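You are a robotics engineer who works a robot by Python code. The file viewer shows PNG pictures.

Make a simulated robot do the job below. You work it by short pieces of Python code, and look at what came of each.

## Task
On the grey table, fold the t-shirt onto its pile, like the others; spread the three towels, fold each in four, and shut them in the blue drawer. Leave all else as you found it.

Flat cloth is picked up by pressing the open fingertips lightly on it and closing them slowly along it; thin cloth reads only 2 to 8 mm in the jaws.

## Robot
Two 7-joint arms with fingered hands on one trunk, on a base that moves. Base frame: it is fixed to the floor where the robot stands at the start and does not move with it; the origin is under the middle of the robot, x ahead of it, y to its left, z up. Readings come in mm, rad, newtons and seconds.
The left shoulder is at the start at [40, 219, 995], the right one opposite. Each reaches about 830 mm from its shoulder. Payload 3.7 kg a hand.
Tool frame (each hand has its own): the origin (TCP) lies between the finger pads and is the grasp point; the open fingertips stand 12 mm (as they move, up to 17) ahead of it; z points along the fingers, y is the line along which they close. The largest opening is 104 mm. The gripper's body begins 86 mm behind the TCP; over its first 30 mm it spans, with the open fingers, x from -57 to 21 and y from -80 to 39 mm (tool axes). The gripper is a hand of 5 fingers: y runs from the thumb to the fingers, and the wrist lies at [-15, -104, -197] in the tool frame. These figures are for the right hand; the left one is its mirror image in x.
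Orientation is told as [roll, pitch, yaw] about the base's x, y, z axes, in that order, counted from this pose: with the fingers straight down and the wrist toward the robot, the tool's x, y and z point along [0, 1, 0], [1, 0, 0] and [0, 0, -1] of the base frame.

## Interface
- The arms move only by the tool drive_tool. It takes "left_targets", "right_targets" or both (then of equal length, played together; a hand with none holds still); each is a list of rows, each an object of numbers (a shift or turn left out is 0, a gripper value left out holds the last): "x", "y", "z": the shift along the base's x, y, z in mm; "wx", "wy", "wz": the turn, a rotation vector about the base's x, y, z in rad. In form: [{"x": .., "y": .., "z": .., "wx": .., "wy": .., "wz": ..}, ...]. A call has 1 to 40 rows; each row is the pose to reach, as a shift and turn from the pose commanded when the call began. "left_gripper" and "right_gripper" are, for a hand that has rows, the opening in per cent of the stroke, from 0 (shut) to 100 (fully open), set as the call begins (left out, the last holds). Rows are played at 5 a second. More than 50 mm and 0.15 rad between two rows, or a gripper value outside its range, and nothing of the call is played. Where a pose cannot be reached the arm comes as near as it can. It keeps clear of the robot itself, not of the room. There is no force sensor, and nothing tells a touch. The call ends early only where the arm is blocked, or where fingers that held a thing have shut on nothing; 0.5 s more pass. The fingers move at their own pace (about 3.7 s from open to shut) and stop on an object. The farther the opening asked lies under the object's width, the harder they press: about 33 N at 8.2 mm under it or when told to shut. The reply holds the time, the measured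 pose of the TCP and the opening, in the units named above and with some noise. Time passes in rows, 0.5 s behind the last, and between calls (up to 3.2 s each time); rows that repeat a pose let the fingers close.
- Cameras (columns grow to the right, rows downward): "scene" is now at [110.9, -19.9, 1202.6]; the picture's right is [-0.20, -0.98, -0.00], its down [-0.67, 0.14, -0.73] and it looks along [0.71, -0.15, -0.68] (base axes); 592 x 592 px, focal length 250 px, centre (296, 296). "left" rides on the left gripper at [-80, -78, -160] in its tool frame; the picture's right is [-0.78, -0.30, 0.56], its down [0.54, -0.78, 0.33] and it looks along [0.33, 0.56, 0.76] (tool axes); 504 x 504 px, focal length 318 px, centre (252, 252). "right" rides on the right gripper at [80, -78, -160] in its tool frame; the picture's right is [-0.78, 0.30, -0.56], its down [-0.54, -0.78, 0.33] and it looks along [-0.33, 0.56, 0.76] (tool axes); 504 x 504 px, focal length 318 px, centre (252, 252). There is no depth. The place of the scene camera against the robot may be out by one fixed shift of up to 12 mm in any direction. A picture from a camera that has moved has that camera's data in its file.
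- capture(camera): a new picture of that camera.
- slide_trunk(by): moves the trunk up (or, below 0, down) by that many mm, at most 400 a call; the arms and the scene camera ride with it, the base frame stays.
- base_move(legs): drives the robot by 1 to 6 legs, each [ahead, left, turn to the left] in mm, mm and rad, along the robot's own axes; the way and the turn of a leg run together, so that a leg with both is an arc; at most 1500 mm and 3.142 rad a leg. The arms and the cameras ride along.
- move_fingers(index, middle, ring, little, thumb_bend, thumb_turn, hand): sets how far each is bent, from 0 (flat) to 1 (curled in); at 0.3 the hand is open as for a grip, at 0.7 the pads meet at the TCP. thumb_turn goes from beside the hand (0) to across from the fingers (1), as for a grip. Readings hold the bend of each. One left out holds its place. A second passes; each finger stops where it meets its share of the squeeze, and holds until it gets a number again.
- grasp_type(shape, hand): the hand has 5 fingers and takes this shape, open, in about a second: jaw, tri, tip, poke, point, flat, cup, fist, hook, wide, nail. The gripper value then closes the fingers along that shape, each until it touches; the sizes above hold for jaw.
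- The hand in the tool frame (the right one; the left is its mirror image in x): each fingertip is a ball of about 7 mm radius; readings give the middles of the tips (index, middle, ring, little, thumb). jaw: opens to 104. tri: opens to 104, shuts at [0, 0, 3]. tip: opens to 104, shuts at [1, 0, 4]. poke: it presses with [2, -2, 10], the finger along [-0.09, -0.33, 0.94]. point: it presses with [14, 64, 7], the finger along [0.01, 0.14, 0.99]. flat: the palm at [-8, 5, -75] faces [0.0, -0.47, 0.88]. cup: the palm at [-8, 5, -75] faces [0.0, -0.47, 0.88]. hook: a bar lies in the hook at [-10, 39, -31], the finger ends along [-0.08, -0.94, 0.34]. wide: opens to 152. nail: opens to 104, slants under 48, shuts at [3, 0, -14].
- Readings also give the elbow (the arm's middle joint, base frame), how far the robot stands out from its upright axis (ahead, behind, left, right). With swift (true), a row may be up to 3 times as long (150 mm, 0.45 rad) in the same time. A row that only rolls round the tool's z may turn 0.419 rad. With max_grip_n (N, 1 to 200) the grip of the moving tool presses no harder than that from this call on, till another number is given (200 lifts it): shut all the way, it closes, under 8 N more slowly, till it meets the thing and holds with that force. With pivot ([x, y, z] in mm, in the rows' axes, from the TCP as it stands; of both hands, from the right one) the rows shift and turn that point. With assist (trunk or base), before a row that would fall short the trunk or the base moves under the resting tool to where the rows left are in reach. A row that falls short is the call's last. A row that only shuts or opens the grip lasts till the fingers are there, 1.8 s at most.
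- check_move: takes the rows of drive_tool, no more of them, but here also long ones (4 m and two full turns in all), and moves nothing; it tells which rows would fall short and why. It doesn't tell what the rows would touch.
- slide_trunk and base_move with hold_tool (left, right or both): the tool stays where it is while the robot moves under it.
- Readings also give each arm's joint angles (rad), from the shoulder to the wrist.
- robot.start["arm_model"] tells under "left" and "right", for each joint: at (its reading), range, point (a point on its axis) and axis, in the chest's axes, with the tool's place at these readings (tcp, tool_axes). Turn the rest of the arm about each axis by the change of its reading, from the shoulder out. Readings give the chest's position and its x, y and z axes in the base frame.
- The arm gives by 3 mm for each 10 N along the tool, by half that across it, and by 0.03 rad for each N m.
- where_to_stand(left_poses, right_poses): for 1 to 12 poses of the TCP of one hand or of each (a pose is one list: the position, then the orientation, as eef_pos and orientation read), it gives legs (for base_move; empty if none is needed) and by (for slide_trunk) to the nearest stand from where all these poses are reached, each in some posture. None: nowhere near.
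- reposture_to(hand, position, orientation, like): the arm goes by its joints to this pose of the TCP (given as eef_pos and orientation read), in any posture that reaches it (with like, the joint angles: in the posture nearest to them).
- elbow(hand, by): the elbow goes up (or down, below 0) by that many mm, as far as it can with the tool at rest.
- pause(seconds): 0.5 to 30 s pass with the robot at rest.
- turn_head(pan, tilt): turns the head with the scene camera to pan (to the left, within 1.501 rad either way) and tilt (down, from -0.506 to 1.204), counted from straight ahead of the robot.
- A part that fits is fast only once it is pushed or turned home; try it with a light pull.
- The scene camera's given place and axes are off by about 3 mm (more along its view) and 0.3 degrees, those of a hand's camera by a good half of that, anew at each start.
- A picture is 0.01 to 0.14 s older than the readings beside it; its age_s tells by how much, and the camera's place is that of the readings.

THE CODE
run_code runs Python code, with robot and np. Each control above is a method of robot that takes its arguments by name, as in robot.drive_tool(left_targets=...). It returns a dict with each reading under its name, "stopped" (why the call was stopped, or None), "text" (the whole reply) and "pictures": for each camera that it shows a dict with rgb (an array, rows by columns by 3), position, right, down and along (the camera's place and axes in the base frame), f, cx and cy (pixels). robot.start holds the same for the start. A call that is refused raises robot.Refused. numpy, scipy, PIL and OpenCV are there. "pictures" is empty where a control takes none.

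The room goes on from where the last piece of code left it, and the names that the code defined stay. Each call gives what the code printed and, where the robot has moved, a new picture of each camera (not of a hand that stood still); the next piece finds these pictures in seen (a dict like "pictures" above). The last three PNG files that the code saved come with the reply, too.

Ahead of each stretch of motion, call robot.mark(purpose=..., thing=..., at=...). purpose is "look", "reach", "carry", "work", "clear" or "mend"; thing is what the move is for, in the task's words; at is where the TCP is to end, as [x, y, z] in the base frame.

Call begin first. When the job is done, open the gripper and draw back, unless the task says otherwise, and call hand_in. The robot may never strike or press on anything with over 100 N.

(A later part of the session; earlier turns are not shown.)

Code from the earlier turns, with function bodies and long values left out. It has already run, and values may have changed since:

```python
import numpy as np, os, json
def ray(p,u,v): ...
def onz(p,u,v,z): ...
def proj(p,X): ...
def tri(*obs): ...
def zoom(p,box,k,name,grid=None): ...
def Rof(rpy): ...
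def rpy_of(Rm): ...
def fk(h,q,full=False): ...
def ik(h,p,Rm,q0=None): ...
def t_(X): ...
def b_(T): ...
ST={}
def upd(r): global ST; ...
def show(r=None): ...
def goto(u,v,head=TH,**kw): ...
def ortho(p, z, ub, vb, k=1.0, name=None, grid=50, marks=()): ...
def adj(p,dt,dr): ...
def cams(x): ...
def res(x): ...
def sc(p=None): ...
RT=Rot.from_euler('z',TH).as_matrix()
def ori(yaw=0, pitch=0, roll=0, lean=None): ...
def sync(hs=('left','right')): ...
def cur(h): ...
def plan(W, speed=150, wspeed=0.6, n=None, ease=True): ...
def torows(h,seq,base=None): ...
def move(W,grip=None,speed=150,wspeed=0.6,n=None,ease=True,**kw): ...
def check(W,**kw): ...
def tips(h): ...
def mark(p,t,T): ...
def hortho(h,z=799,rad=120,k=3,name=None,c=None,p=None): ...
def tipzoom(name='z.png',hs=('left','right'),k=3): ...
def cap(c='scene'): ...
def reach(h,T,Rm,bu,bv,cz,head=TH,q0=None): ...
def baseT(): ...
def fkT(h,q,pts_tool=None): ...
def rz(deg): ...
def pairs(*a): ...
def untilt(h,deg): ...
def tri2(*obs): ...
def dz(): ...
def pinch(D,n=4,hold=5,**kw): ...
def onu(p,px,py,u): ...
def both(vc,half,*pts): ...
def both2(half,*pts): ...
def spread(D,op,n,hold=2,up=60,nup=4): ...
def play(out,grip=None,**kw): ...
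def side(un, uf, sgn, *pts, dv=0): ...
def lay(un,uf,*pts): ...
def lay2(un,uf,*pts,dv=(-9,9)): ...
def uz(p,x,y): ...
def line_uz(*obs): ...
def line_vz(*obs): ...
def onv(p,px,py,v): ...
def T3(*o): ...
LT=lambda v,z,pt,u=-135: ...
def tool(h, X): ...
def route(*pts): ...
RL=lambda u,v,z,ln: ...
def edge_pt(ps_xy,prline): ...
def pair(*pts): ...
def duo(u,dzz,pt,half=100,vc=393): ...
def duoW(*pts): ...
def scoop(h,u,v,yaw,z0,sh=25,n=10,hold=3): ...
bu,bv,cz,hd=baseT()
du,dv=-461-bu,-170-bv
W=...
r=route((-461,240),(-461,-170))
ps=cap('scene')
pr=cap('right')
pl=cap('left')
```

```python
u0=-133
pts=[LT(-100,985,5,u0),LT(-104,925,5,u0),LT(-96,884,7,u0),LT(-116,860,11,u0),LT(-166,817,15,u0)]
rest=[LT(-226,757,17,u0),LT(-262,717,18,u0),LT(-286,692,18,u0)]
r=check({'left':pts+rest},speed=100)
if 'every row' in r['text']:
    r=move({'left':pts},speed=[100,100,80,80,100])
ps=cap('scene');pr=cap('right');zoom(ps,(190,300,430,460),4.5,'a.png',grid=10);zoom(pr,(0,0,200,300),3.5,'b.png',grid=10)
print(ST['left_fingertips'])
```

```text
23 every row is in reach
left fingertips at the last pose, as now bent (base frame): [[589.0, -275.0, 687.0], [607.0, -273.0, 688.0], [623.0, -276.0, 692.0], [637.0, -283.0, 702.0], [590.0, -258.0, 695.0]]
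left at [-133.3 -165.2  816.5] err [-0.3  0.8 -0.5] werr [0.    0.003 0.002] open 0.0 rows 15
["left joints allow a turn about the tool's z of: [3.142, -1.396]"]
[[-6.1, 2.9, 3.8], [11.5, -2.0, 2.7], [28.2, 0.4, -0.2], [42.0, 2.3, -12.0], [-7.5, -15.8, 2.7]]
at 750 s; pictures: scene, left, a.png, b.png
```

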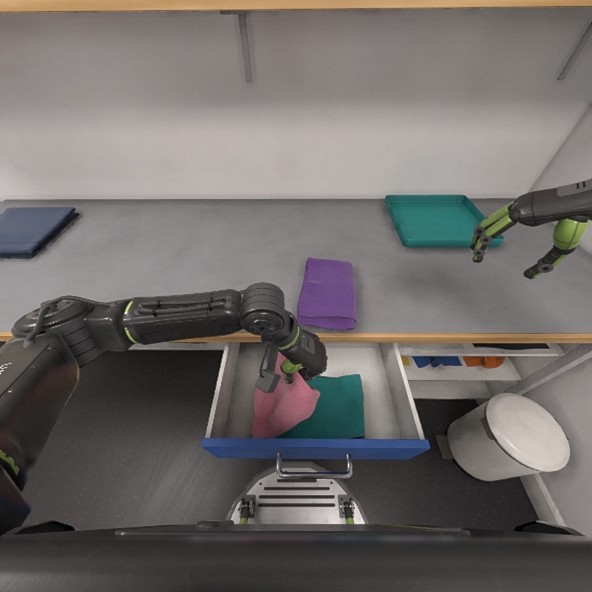

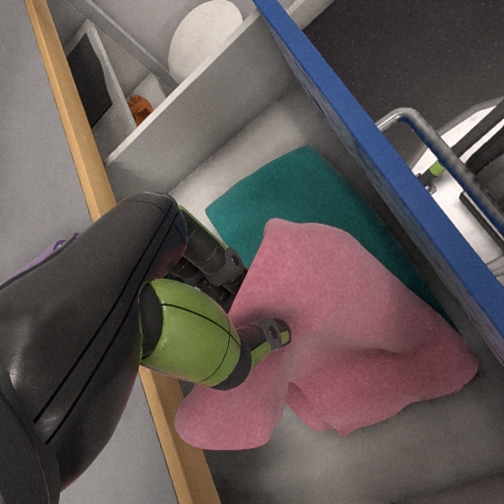

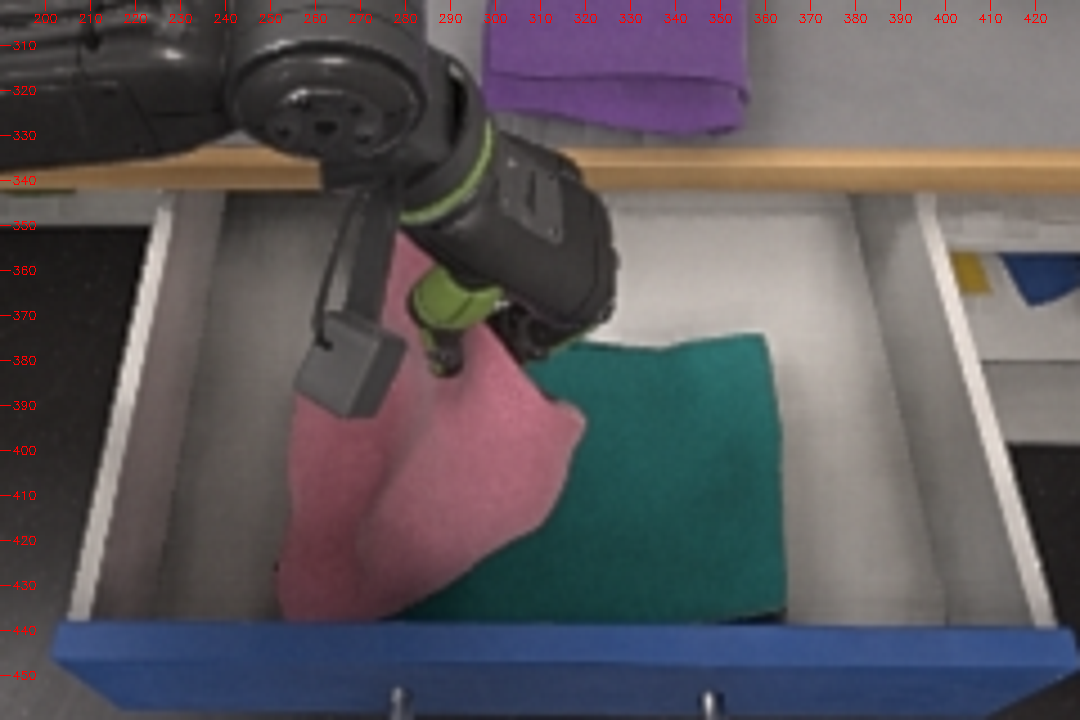

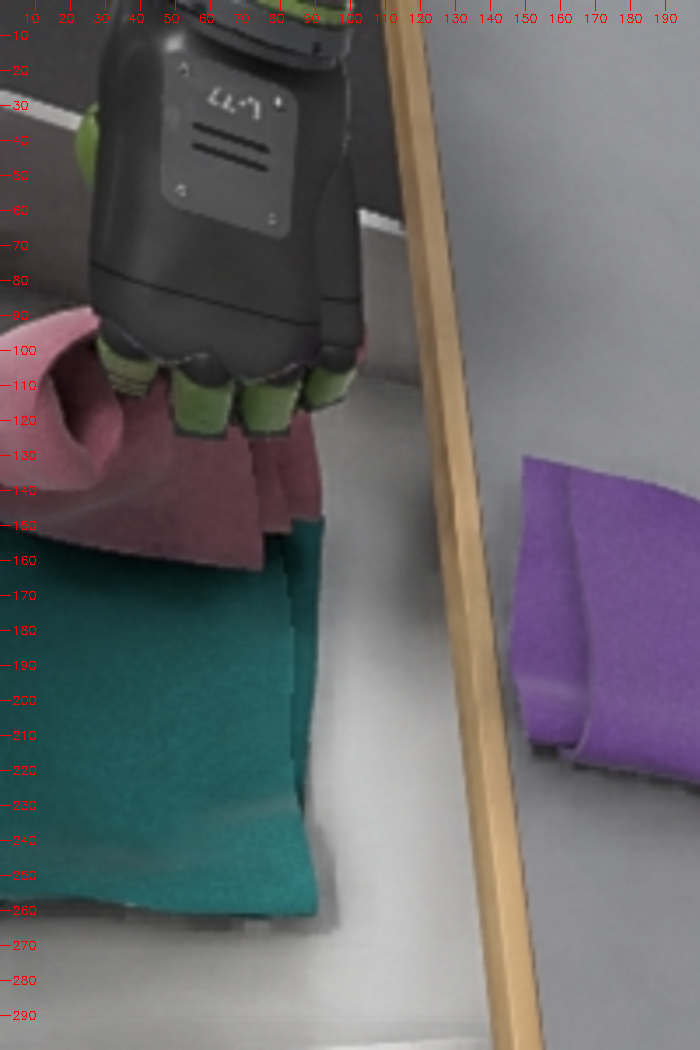

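```python
pl=cap('left')
for z in (668,690,720):
    print(z,[t_(onz(pr,*xy,z)).round(0) for xy in [(75,162),(83,152),(92,147),(0,152),(72,125),(88,120)]])
for xy in [(344,435),(478,365),(287,403),(318,430),(400,410),(450,392)]:
    print(xy,t_(onz(pl,*xy,660)).round(0))
zoom(pl,(240,280,504,470),4,'a.png',grid=20);zoom(pr,(0,70,130,200),7,'b.png',grid=10)
```

```text
668 [array([ -74., -148.,  668.]), array([ -60., -125.,  668.]), array([ -44., -110.,  668.]), array([-180., -150.,  668.]), array([-76., -69., 668.]), array([-48., -50., 668.])]
690 [array([ -78., -163.,  690.]), array([ -64., -140.,  690.]), array([ -49., -126.,  690.]), array([-179., -164.,  690.]), array([-79., -87., 690.]), array([-52., -68., 690.])]
720 [array([ -82., -183.,  720.]), array([ -69., -161.,  720.]), array([ -55., -148.,  720.]), array([-178., -184.,  720.]), array([ -83., -111.,  720.]), array([-58., -94., 720.])]
(344, 435) [-86. -49. 660.]
(478, 365) [-221.  -61.  660.]
(287, 403) [-45. -96. 660.]
(318, 430) [-64. -61. 660.]
(400, 410) [-145.  -51.  660.]
(450, 392) [-190.  -50.  660.]
at 750 s; pictures: a.png, b.png
```

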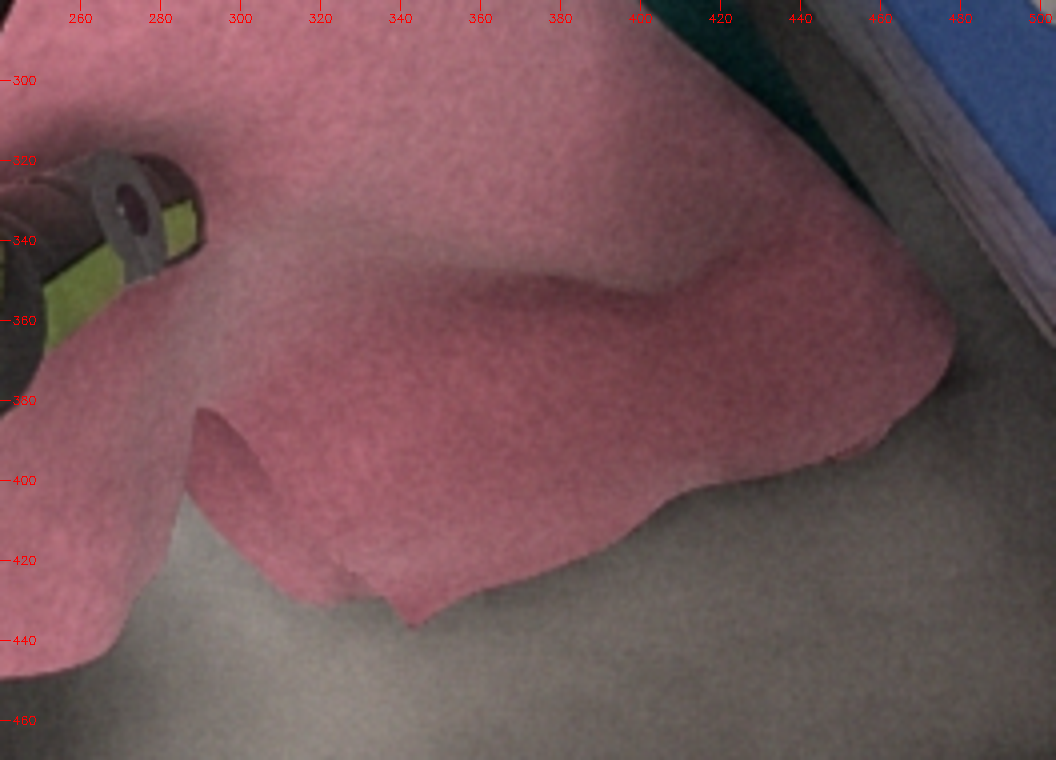

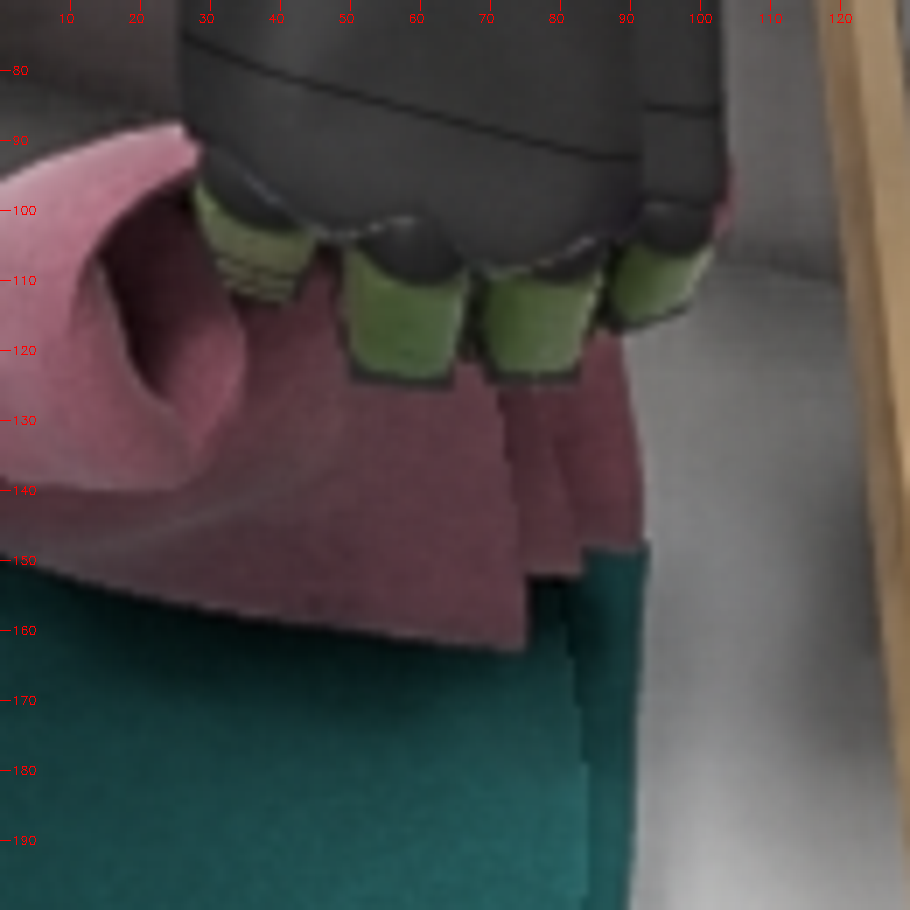

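```python
prH=dict(pr)  # pose of the right camera is unchanged
mark('mend','pink towel',[-133,-50,905])
r=move({'left':[LT(-148,862,11,u0),LT(-108,902,7,u0),LT(-50,908,5,u0)]},speed=[90,90,80])
ps=cap('scene');pr=cap('right');pl=cap('left');zoom(ps,(190,300,430,460),4.5,'a.png',grid=10);zoom(pr,(0,0,160,200),5,'b.png',grid=10)
print(ST['left_fingertips'])
```

```text
left at [-133.3  -49.5  907.8] err [-0.3  0.5 -0.2] werr [0.002 0.002 0.002] open 0.0 rows 10
["left joints allow a turn about the tool's z of: [3.142, -0.698]"]
[[-6.8, 4.0, 4.7], [11.3, -2.1, 4.3], [28.2, 0.4, -0.2], [42.0, 2.3, -12.0], [-6.3, -14.7, 2.0]]
at 755 s; pictures: scene, left, a.png, b.png
```

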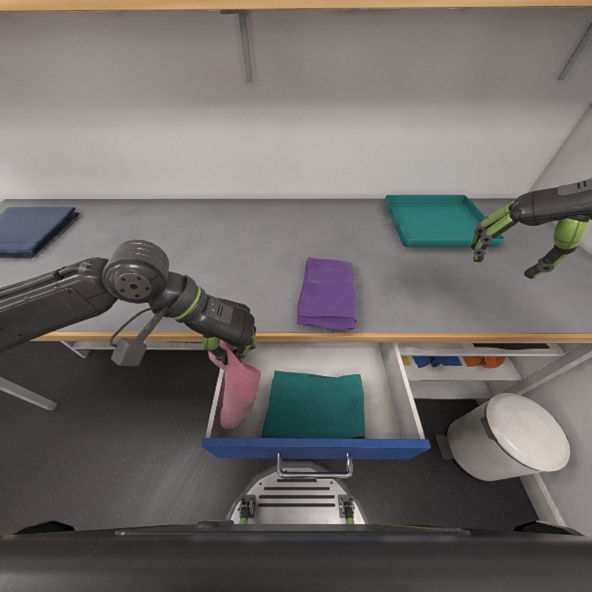

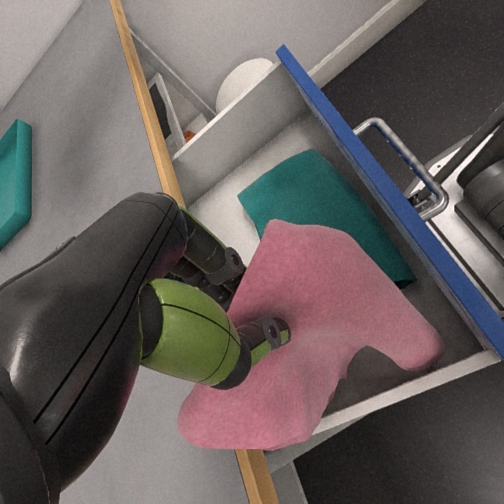

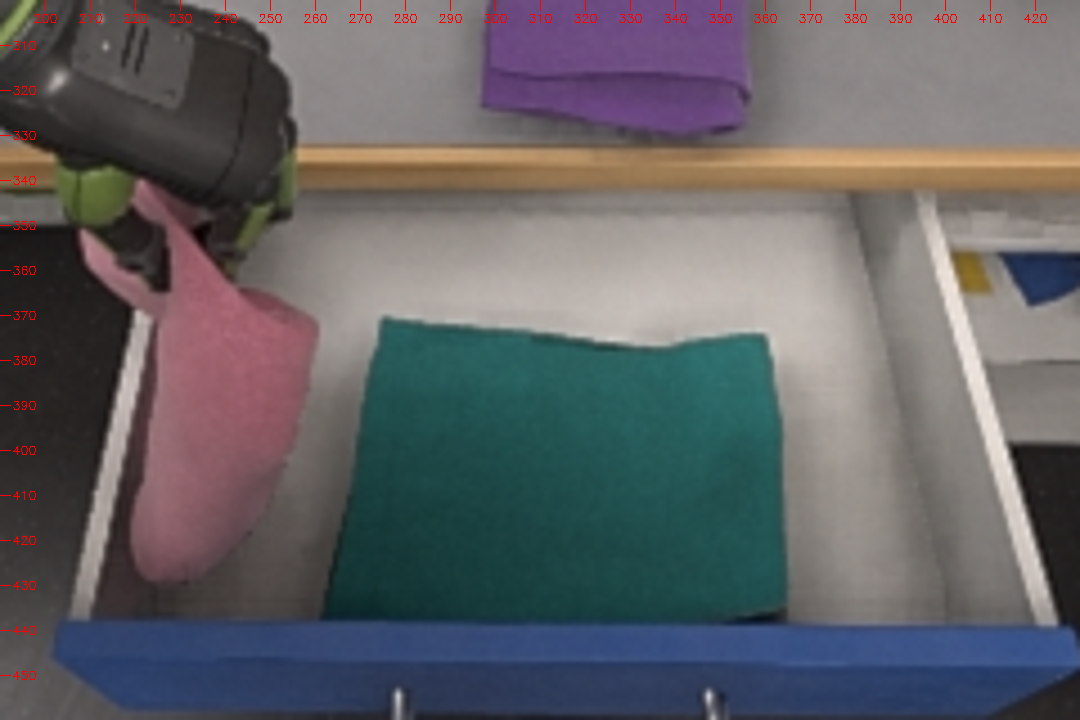

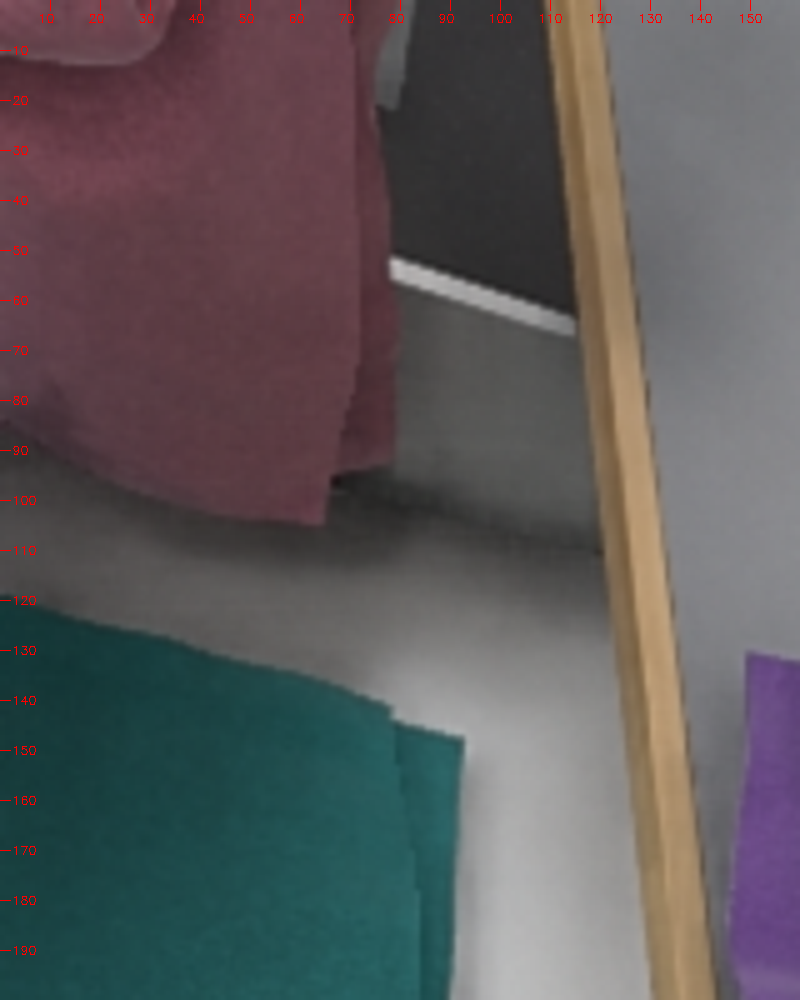

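```python
off=np.array([-133.3,-49.5,907.8])-np.array([-133.1,-57.4,1041.5])
pH=dict(pr);pH['position']=np.array(pr['position'])+RT@off
print('layer1 corner',T3((pr,65,105),(pH,73,39)))
print('layer2 corner',T3((pr,79,92.5),(pH,86,25)))
print('layer1 mid',T3((pr,20,93),(pH,25,29)))
pHs=dict(ps);pHs['position']=np.array(ps['position'])+RT@off
print('near bottom',T3((ps,227,429),(pHs,213,414)))
for z in (660,680,700): print(z,t_(onz(pr,65,105,z)).round(0),t_(onz(pr,79,92.5,z)).round(0))
print('shadow',t_(onz(pr,65,110,650)).round(0),t_(onz(pr,30,107,650)).round(0))
```

```text
layer1 corner (array([-96., -87., 737.]), [1.9, 1.9])
layer2 corner (array([-77., -55., 739.]), [4.4, 4.4])
layer1 mid (array([-151.,  -45.,  692.]), [2.7, 2.7])
near bottom (array([-207.,    2.,  698.]), [3.8, 3.8])
660 [-84. -20. 660.] [-59.  19. 660.]
680 [-87. -37. 680.] [-62.   0. 680.]
700 [-89. -55. 700.] [-66. -19. 700.]
shadow [-83. -23. 650.] [-139.  -34.  650.]
at 755 s; pictures: none, as the robot has not moved
```

```python
mark('carry','pink towel',[-133,-278,692])
r=move({'left':[LT(-55,872,8,u0),LT(-70,836,11,u0),LT(-110,826,13,u0),LT(-150,817,15,u0),LT(-175,797,16,u0)]},speed=[70,70,70,80,80])
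ps=cap('scene');pr=cap('right');pl=cap('left');zoom(ps,(190,300,430,460),4.5,'a.png',grid=10);zoom(pr,(0,70,130,200),7,'b.png',grid=10)
print(ST['left_fingertips'])
```

```text
left at [-133.1 -174.3  796.8] err [-0.1  0.7 -0.2] werr [-0.    -0.002 -0.003] open 0.0 rows 13
["left joints allow a turn about the tool's z of: [3.142, -1.396]"]
[[-6.0, 3.3, 4.0], [10.7, -2.7, 3.5], [28.2, 0.4, -0.2], [42.0, 2.3, -12.0], [-7.2, -15.8, 2.6]]
at 758 s; pictures: scene, left, a.png, b.png
```

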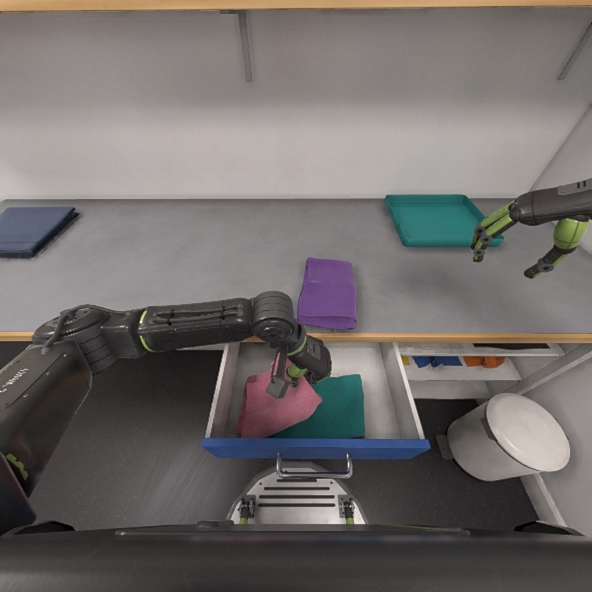

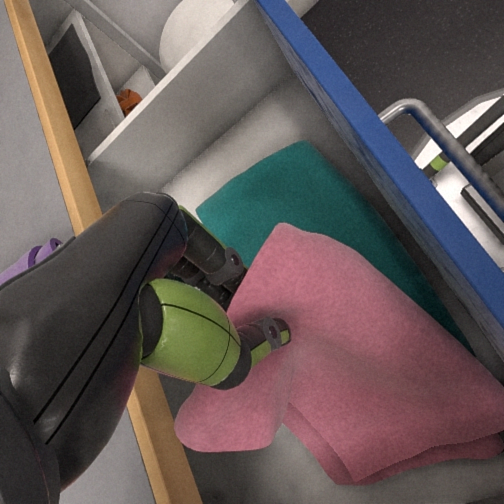

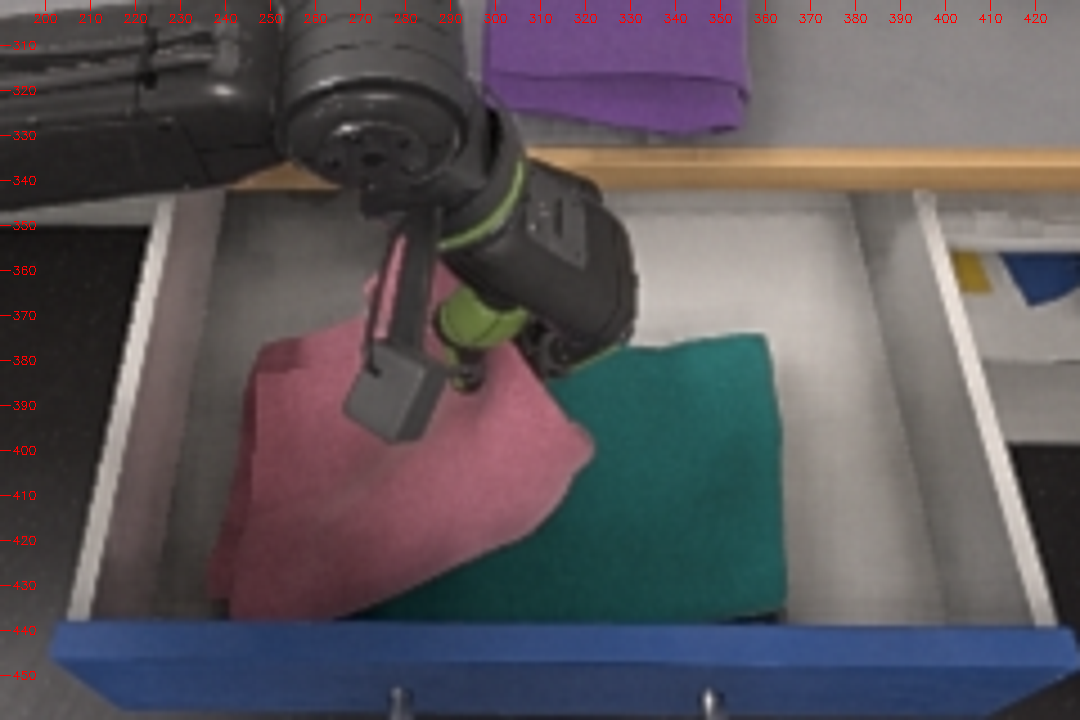

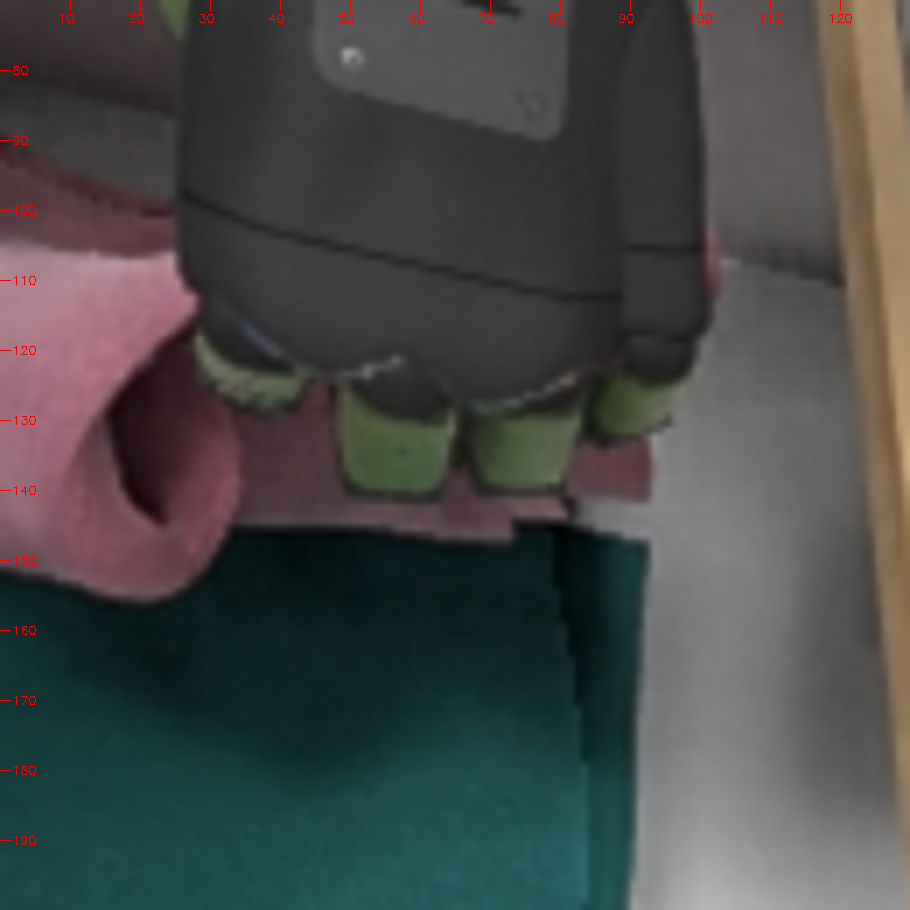

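```python
r=move({'left':[LT(-232,772,17,u0),LT(-282,732,18,u0),LT(-296,695,18,u0)]},speed=[90,90,60])
print(dz(),tips('left').round(0))
ps=cap('scene');pr=cap('right');pl=cap('left');zoom(ps,(190,300,430,460),4.5,'a.png',grid=10);zoom(pr,(0,90,150,290),5,'b.png',grid=10)
print(ST['left_fingertips'])
```

```text
left at [-133.  -295.   694.6] err [-0.   1.  -0.4] werr [0.002 0.003 0.001] open 0.0 rows 11
["left joints allow a turn about the tool's z of: [0.873, -1.396]"]
[np.float64(-0.4), np.float64(0.3)] [[-139. -297.  690.]
 [-122. -291.  692.]
 [-105. -295.  695.]
 [ -91. -301.  705.]
 [-140. -278.  697.]]
[[-6.0, 3.3, 4.0], [10.7, -2.7, 3.5], [28.2, 0.4, -0.2], [42.0, 2.3, -12.0], [-6.6, -16.6, 2.8]]
at 761 s; pictures: scene, left, a.png, b.png
```

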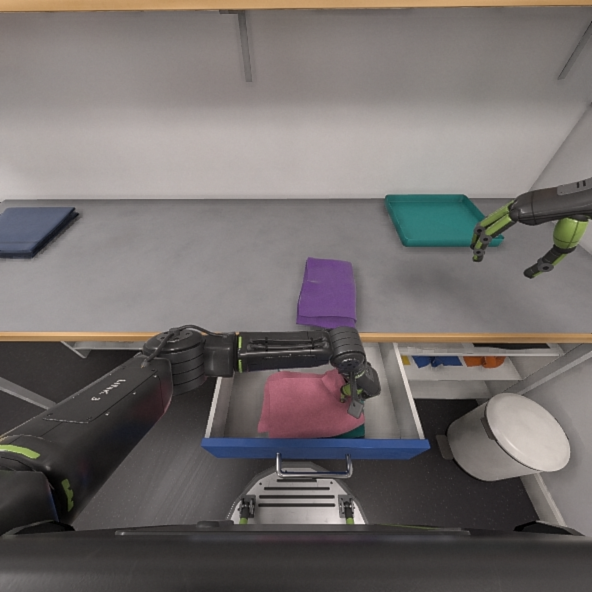

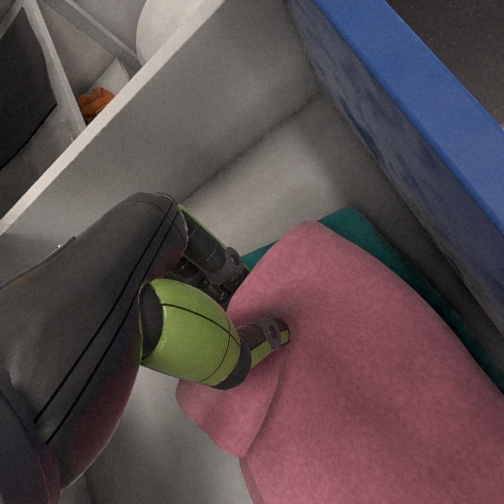

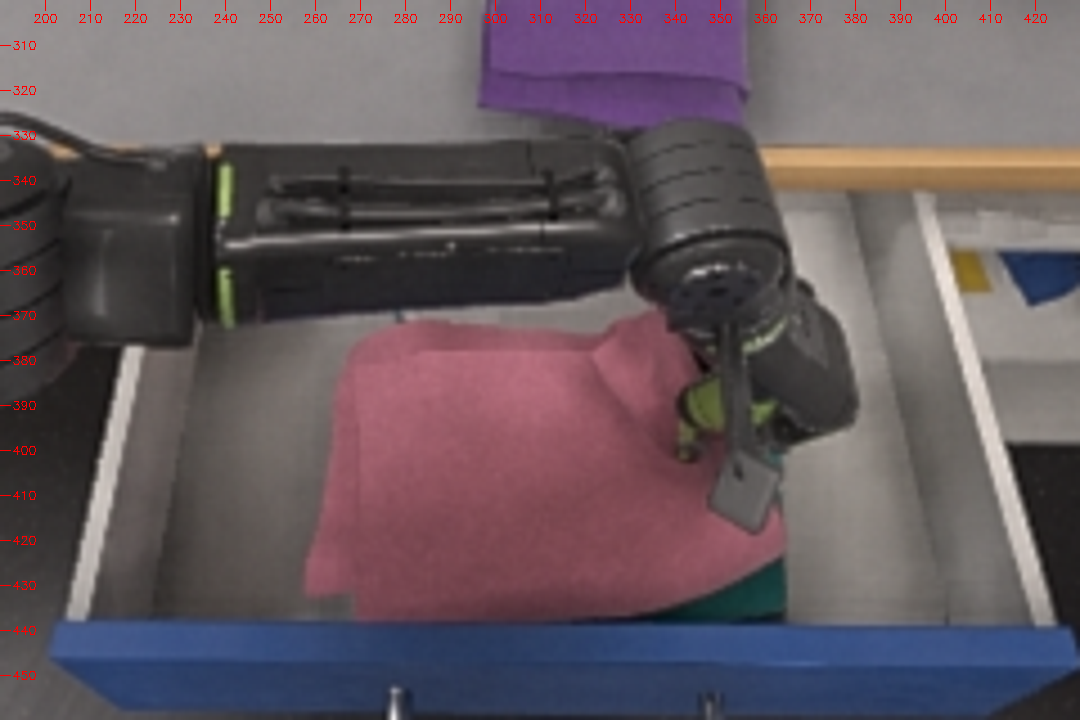

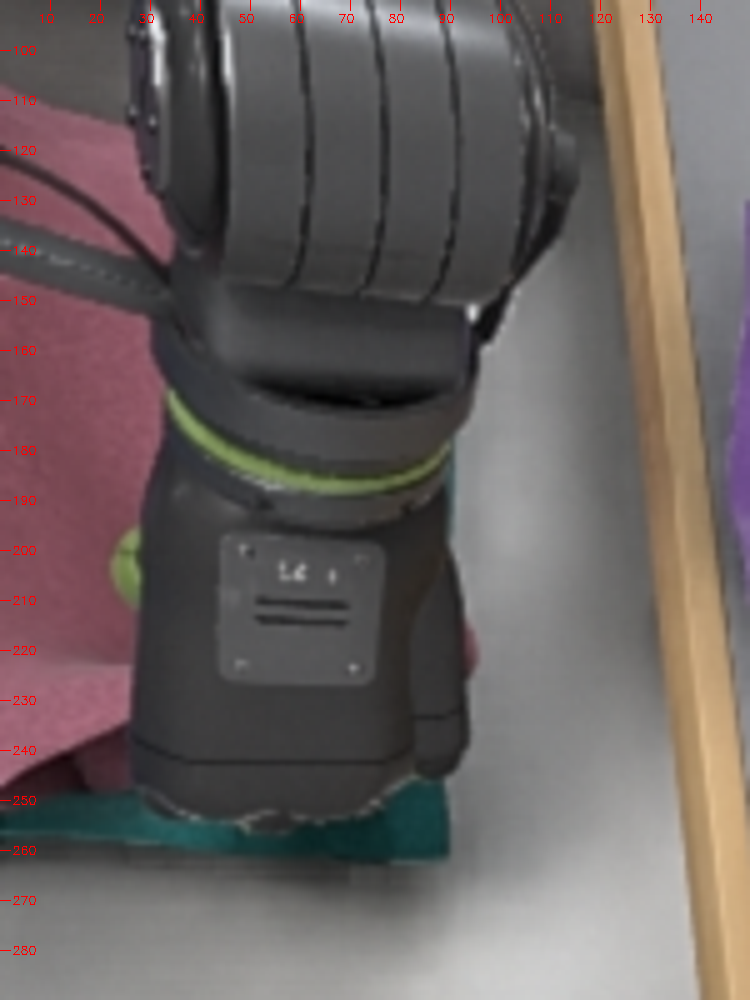

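```python
mark('clear','pink towel',[-130,-215,875])
W={'left':[LT(-297,696,18,u0),LT(-308,699,14,u0),LT(-324,700,10,u0),LT(-322,750,8,u0),LT(-215,875,0,-130)]}
r=check(W,speed=[1.4,16,22,90,170])
if 'every row' in r['text']:
    r=move(W,grip={'left':60},speed=[1.4,16,22,90,170])
ps=cap('scene');pr=cap('right');pl=cap('left');zoom(ps,(190,300,430,460),4.5,'a.png',grid=10);zoom(pr,(0,90,150,290),5,'b.png',grid=10)
hortho('left',675,230,2,'l.png',p=pl,c=[-130,-200])
```

```text
20 every row is in reach
left fingertips at the last pose, as now bent (base frame): [[598.0, -206.0, 871.0], [615.0, -203.0, 872.0], [632.0, -206.0, 875.0], [645.0, -209.0, 887.0], [598.0, -187.0, 873.0]]
left at [-130.2 -213.6  875. ] err [-0.2  1.4 -0. ] werr [-0.004 -0.001  0.002] open 63.4 rows 20
["left joints allow a turn about the tool's z of: [3.142, -1.396]"]
at 766 s; pictures: scene, left, a.png, b.png, l.png
```

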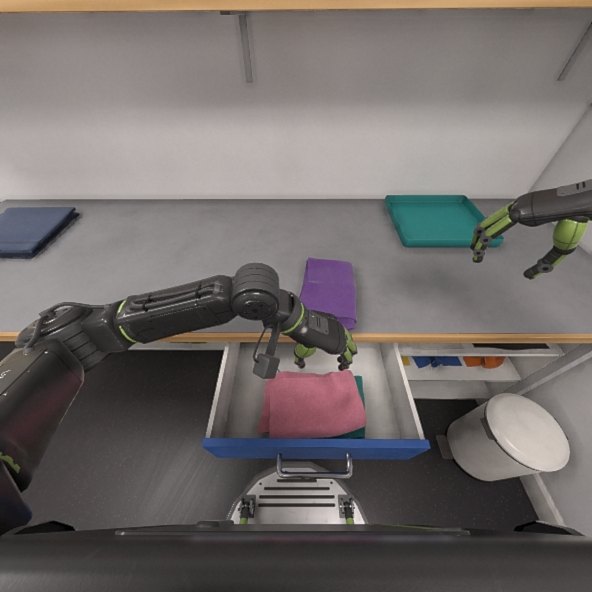

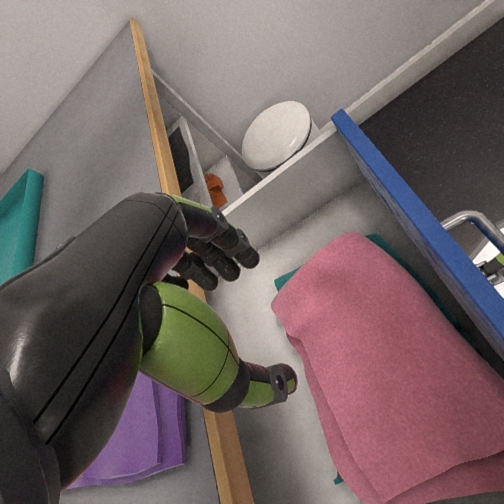

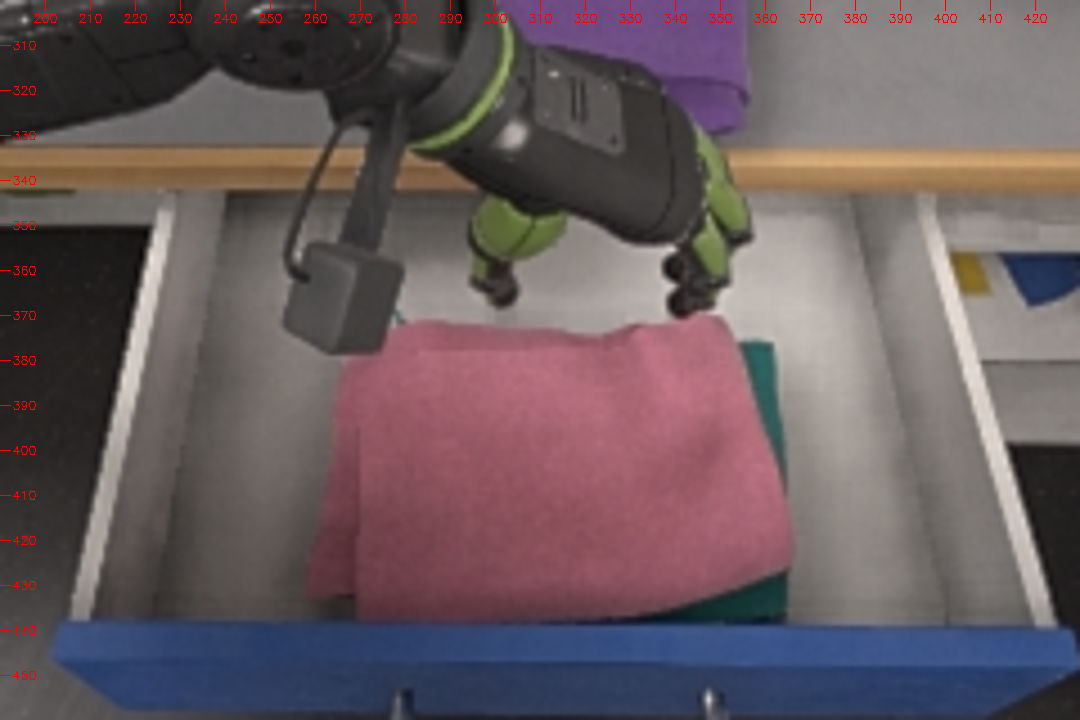

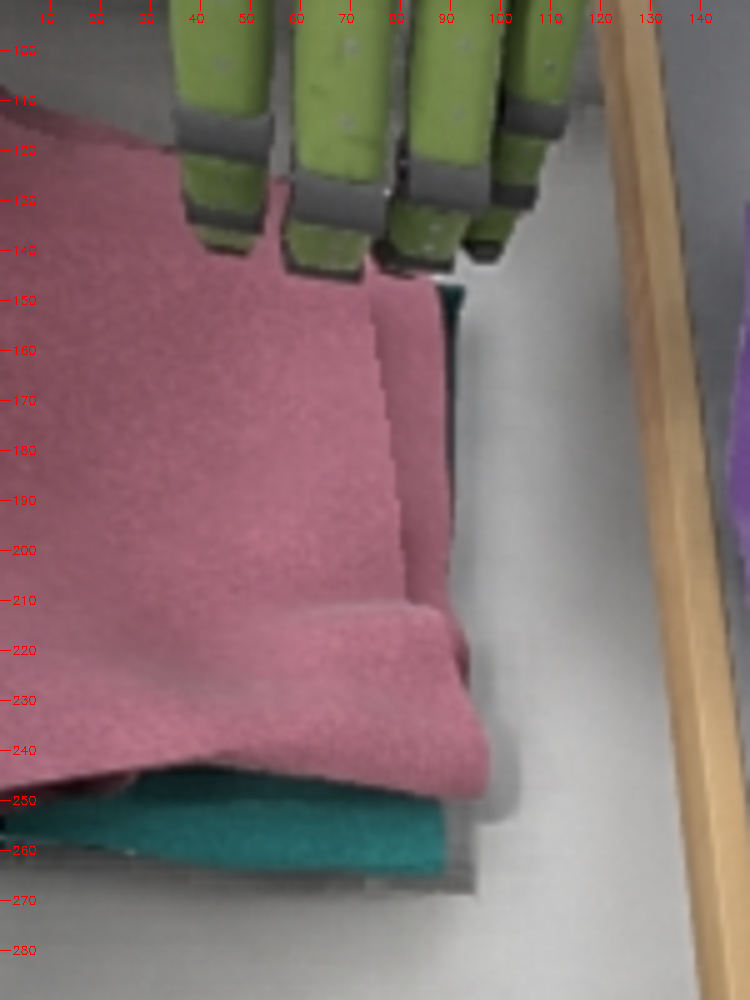

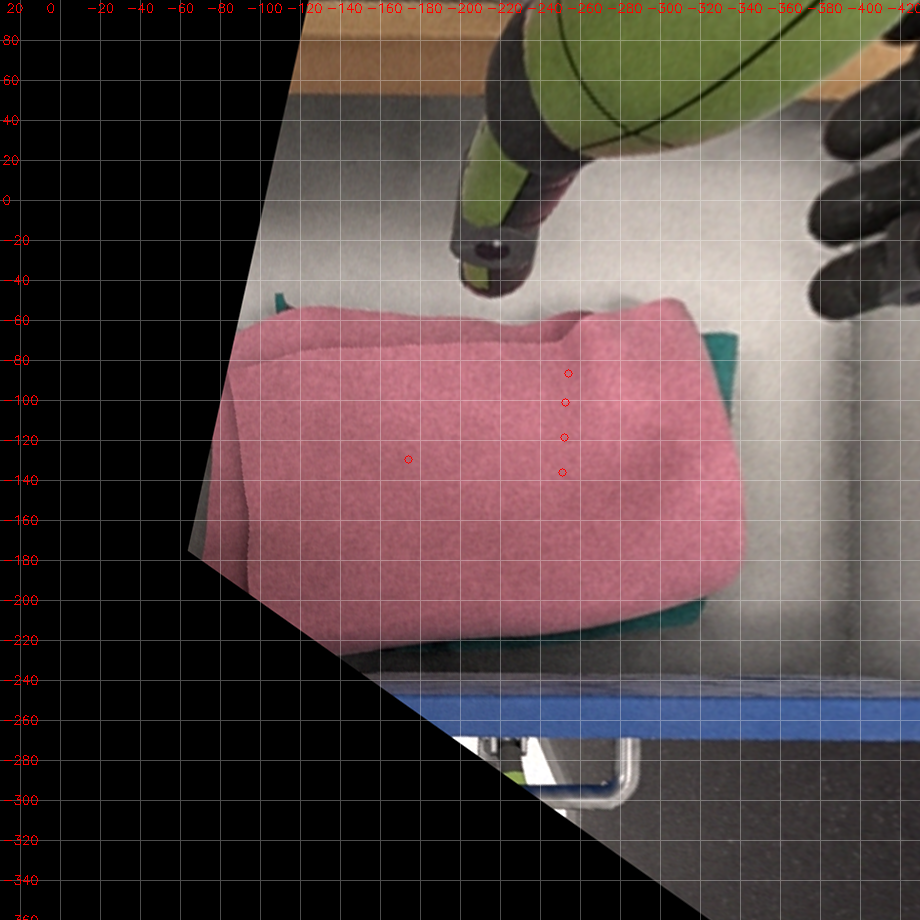

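```python
print('pink far-right corner',T3((ps,350,371),(pr,97,248),(pl,273,305)))
print('pink near-right',T3((ps,366,421),(pl,352,233)))
print('pink wave',T3((ps,331,372.5),(pr,87,212)))
print('pink far-left top',T3((ps,283,378),(pr,74,147)))
psP=ps
ortho(ps,808,(-40,330),(-420,-100),2.4,'a.png',50)
ortho(pr,808,(-40,330),(-420,-100),2.4,'b.png',50)
for u in (236,246,256):
    r=check({'right':[([120,-330,930],ori(15,3)),([u,-272,860],ori(-5,5.5)),([u,-272,810],ori(-5,5.5))]},speed=150)
```

```text
pink far-right corner (array([ -49., -312.,  666.]), [0.6, 0.3, 0.4])
pink near-right (array([-188., -323.,  699.]), [1.0, 1.0])
pink wave (array([ -63., -255.,  687.]), [0.8, 0.8])
pink far-left top (array([ -76., -125.,  680.]), [0.8, 0.8])
16 every row is in reach
right fingertips at the last pose, as now bent (base frame): [[1000.0, -289.0, 803.0], [997.0, -306.0, 803.0], [996.0, -322.0, 806.0], [996.0, -337.0, 819.0], [928.0, -283.0, 811.0]]
16 every row is in reach
right fingertips at the last pose, as now bent (base frame): [[1010.0, -290.0, 803.0], [1007.0, -307.0, 803.0], [1005.0, -323.0, 806.0], [1006.0, -338.0, 819.0], [938.0, -284.0, 811.0]]
17 every row is in reach
right fingertips at the last pose, as now bent (base frame): [[1020.0, -291.0, 803.0], [1017.0, -307.0, 803.0], [1015.0, -323.0, 806.0], [1016.0, -339.0, 819.0], [948.0, -285.0, 811.0]]
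at 766 s; pictures: scene, a.png, b.png
```

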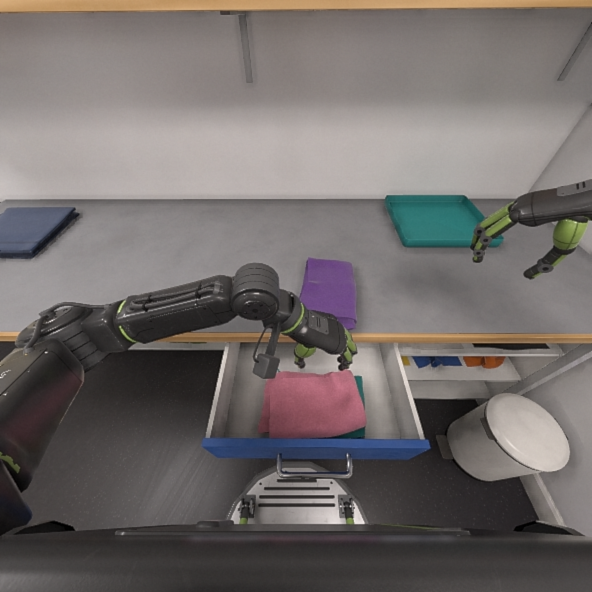

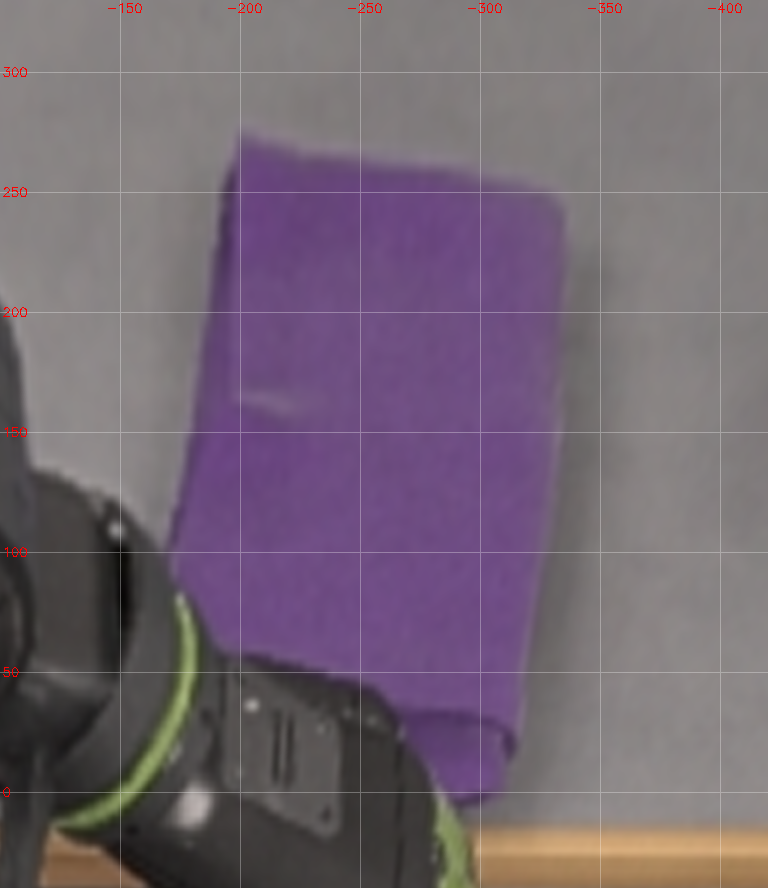

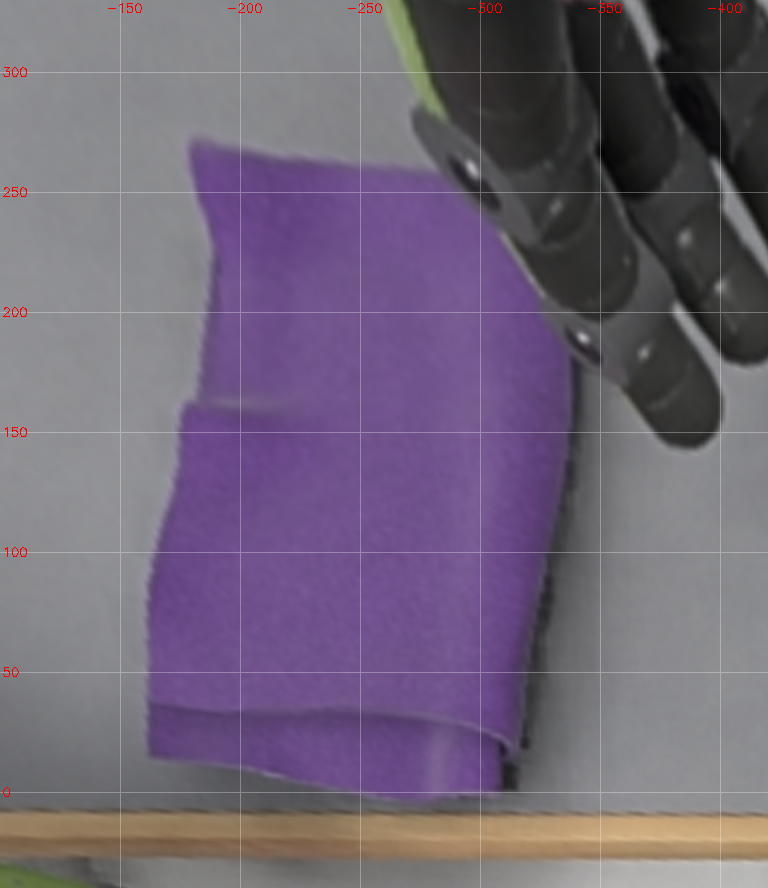

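```python
W={'right':[([95,-375,965],ori(22,3)),([230,-260,858],ori(-7,5.5))],'left':[([-105,-40,965],ori(-78,0)),([-70,130,1040],ori(-62,0))]}
r=check(W,speed=190,wspeed=0.7)
if 'every row' in r['text']:
    mark('reach','purple towel',[232,-260,811])
    r=move(W,grip={'right':55},speed=190,wspeed=0.7)
show();print(ST['right_fingertips'],tips('right').round(1))
pr2=cap('right');hortho('right',808,110,4,'r.png',p=pr2)
ps2=cap('scene');ortho(ps2,808,(-40,330),(-420,-100),2.2,'a.png',50)
zoom(ps2,(190,300,430,460),4.5,'b.png',grid=10)
```

```text
12 every row is in reach
left fingertips at the last pose, as now bent (base frame): [[700.0, 98.0, 1036.0], [715.0, 105.0, 1036.0], [731.0, 111.0, 1040.0], [746.0, 115.0, 1052.0], [674.0, 172.0, 1036.0]]
right fingertips at the last pose, as now bent (base frame): [[995.0, -278.0, 851.0], [991.0, -294.0, 851.0], [989.0, -310.0, 854.0], [989.0, -326.0, 867.0], [923.0, -270.0, 859.0]]
right at [ 230.4 -259.9  858.4] err [0.4 0.1 0.4] werr [0.    0.002 0.003] open 55.9 rows 12
left at [ -69.9  133.2 1039.3] err [ 0.1  3.2 -0.7] werr [-0.005  0.002  0.003] open 63.4 rows 12
["left joints allow a turn about the tool's z of: [2.618, -3.316]", "right joints allow a turn about the tool's z of: [0.524, -0.873]"]
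t 770.1 stopped None base [279.8, -124.2, -0.069] chest z 1143.5
left T [ -69.9  133.2 1039.3] rpy [-0.004, -0.004, -1.156] open 63.4 jaw q [1.183, 1.377, -0.81, 1.981, 1.953, -1.368, -0.463] elb [-345.  366. 1129.]
right T [ 230.4 -259.9  858.4] rpy [0.0, 0.098, -0.196] open 55.9 jaw q [1.333, 0.18, -1.309, 0.813, 0.866, -1.162, 0.808] elb [-109. -418. 1075.]
[[5.6, 35.3, 4.6], [-9.9, 35.6, 3.7], [-26.7, 36.3, 1.3], [-41.3, 38.1, -11.4], [-0.1, -36.9, 3.1]] [[ 265.5 -258.5  850.4]
 [ 264.  -273.9  851.2]
 [ 263.  -290.7  853.6]
 [ 264.2 -305.6  866. ]
 [ 193.6 -255.7  858.9]]
at 770 s; pictures: scene, right, left, r.png, a.png, b.png
```

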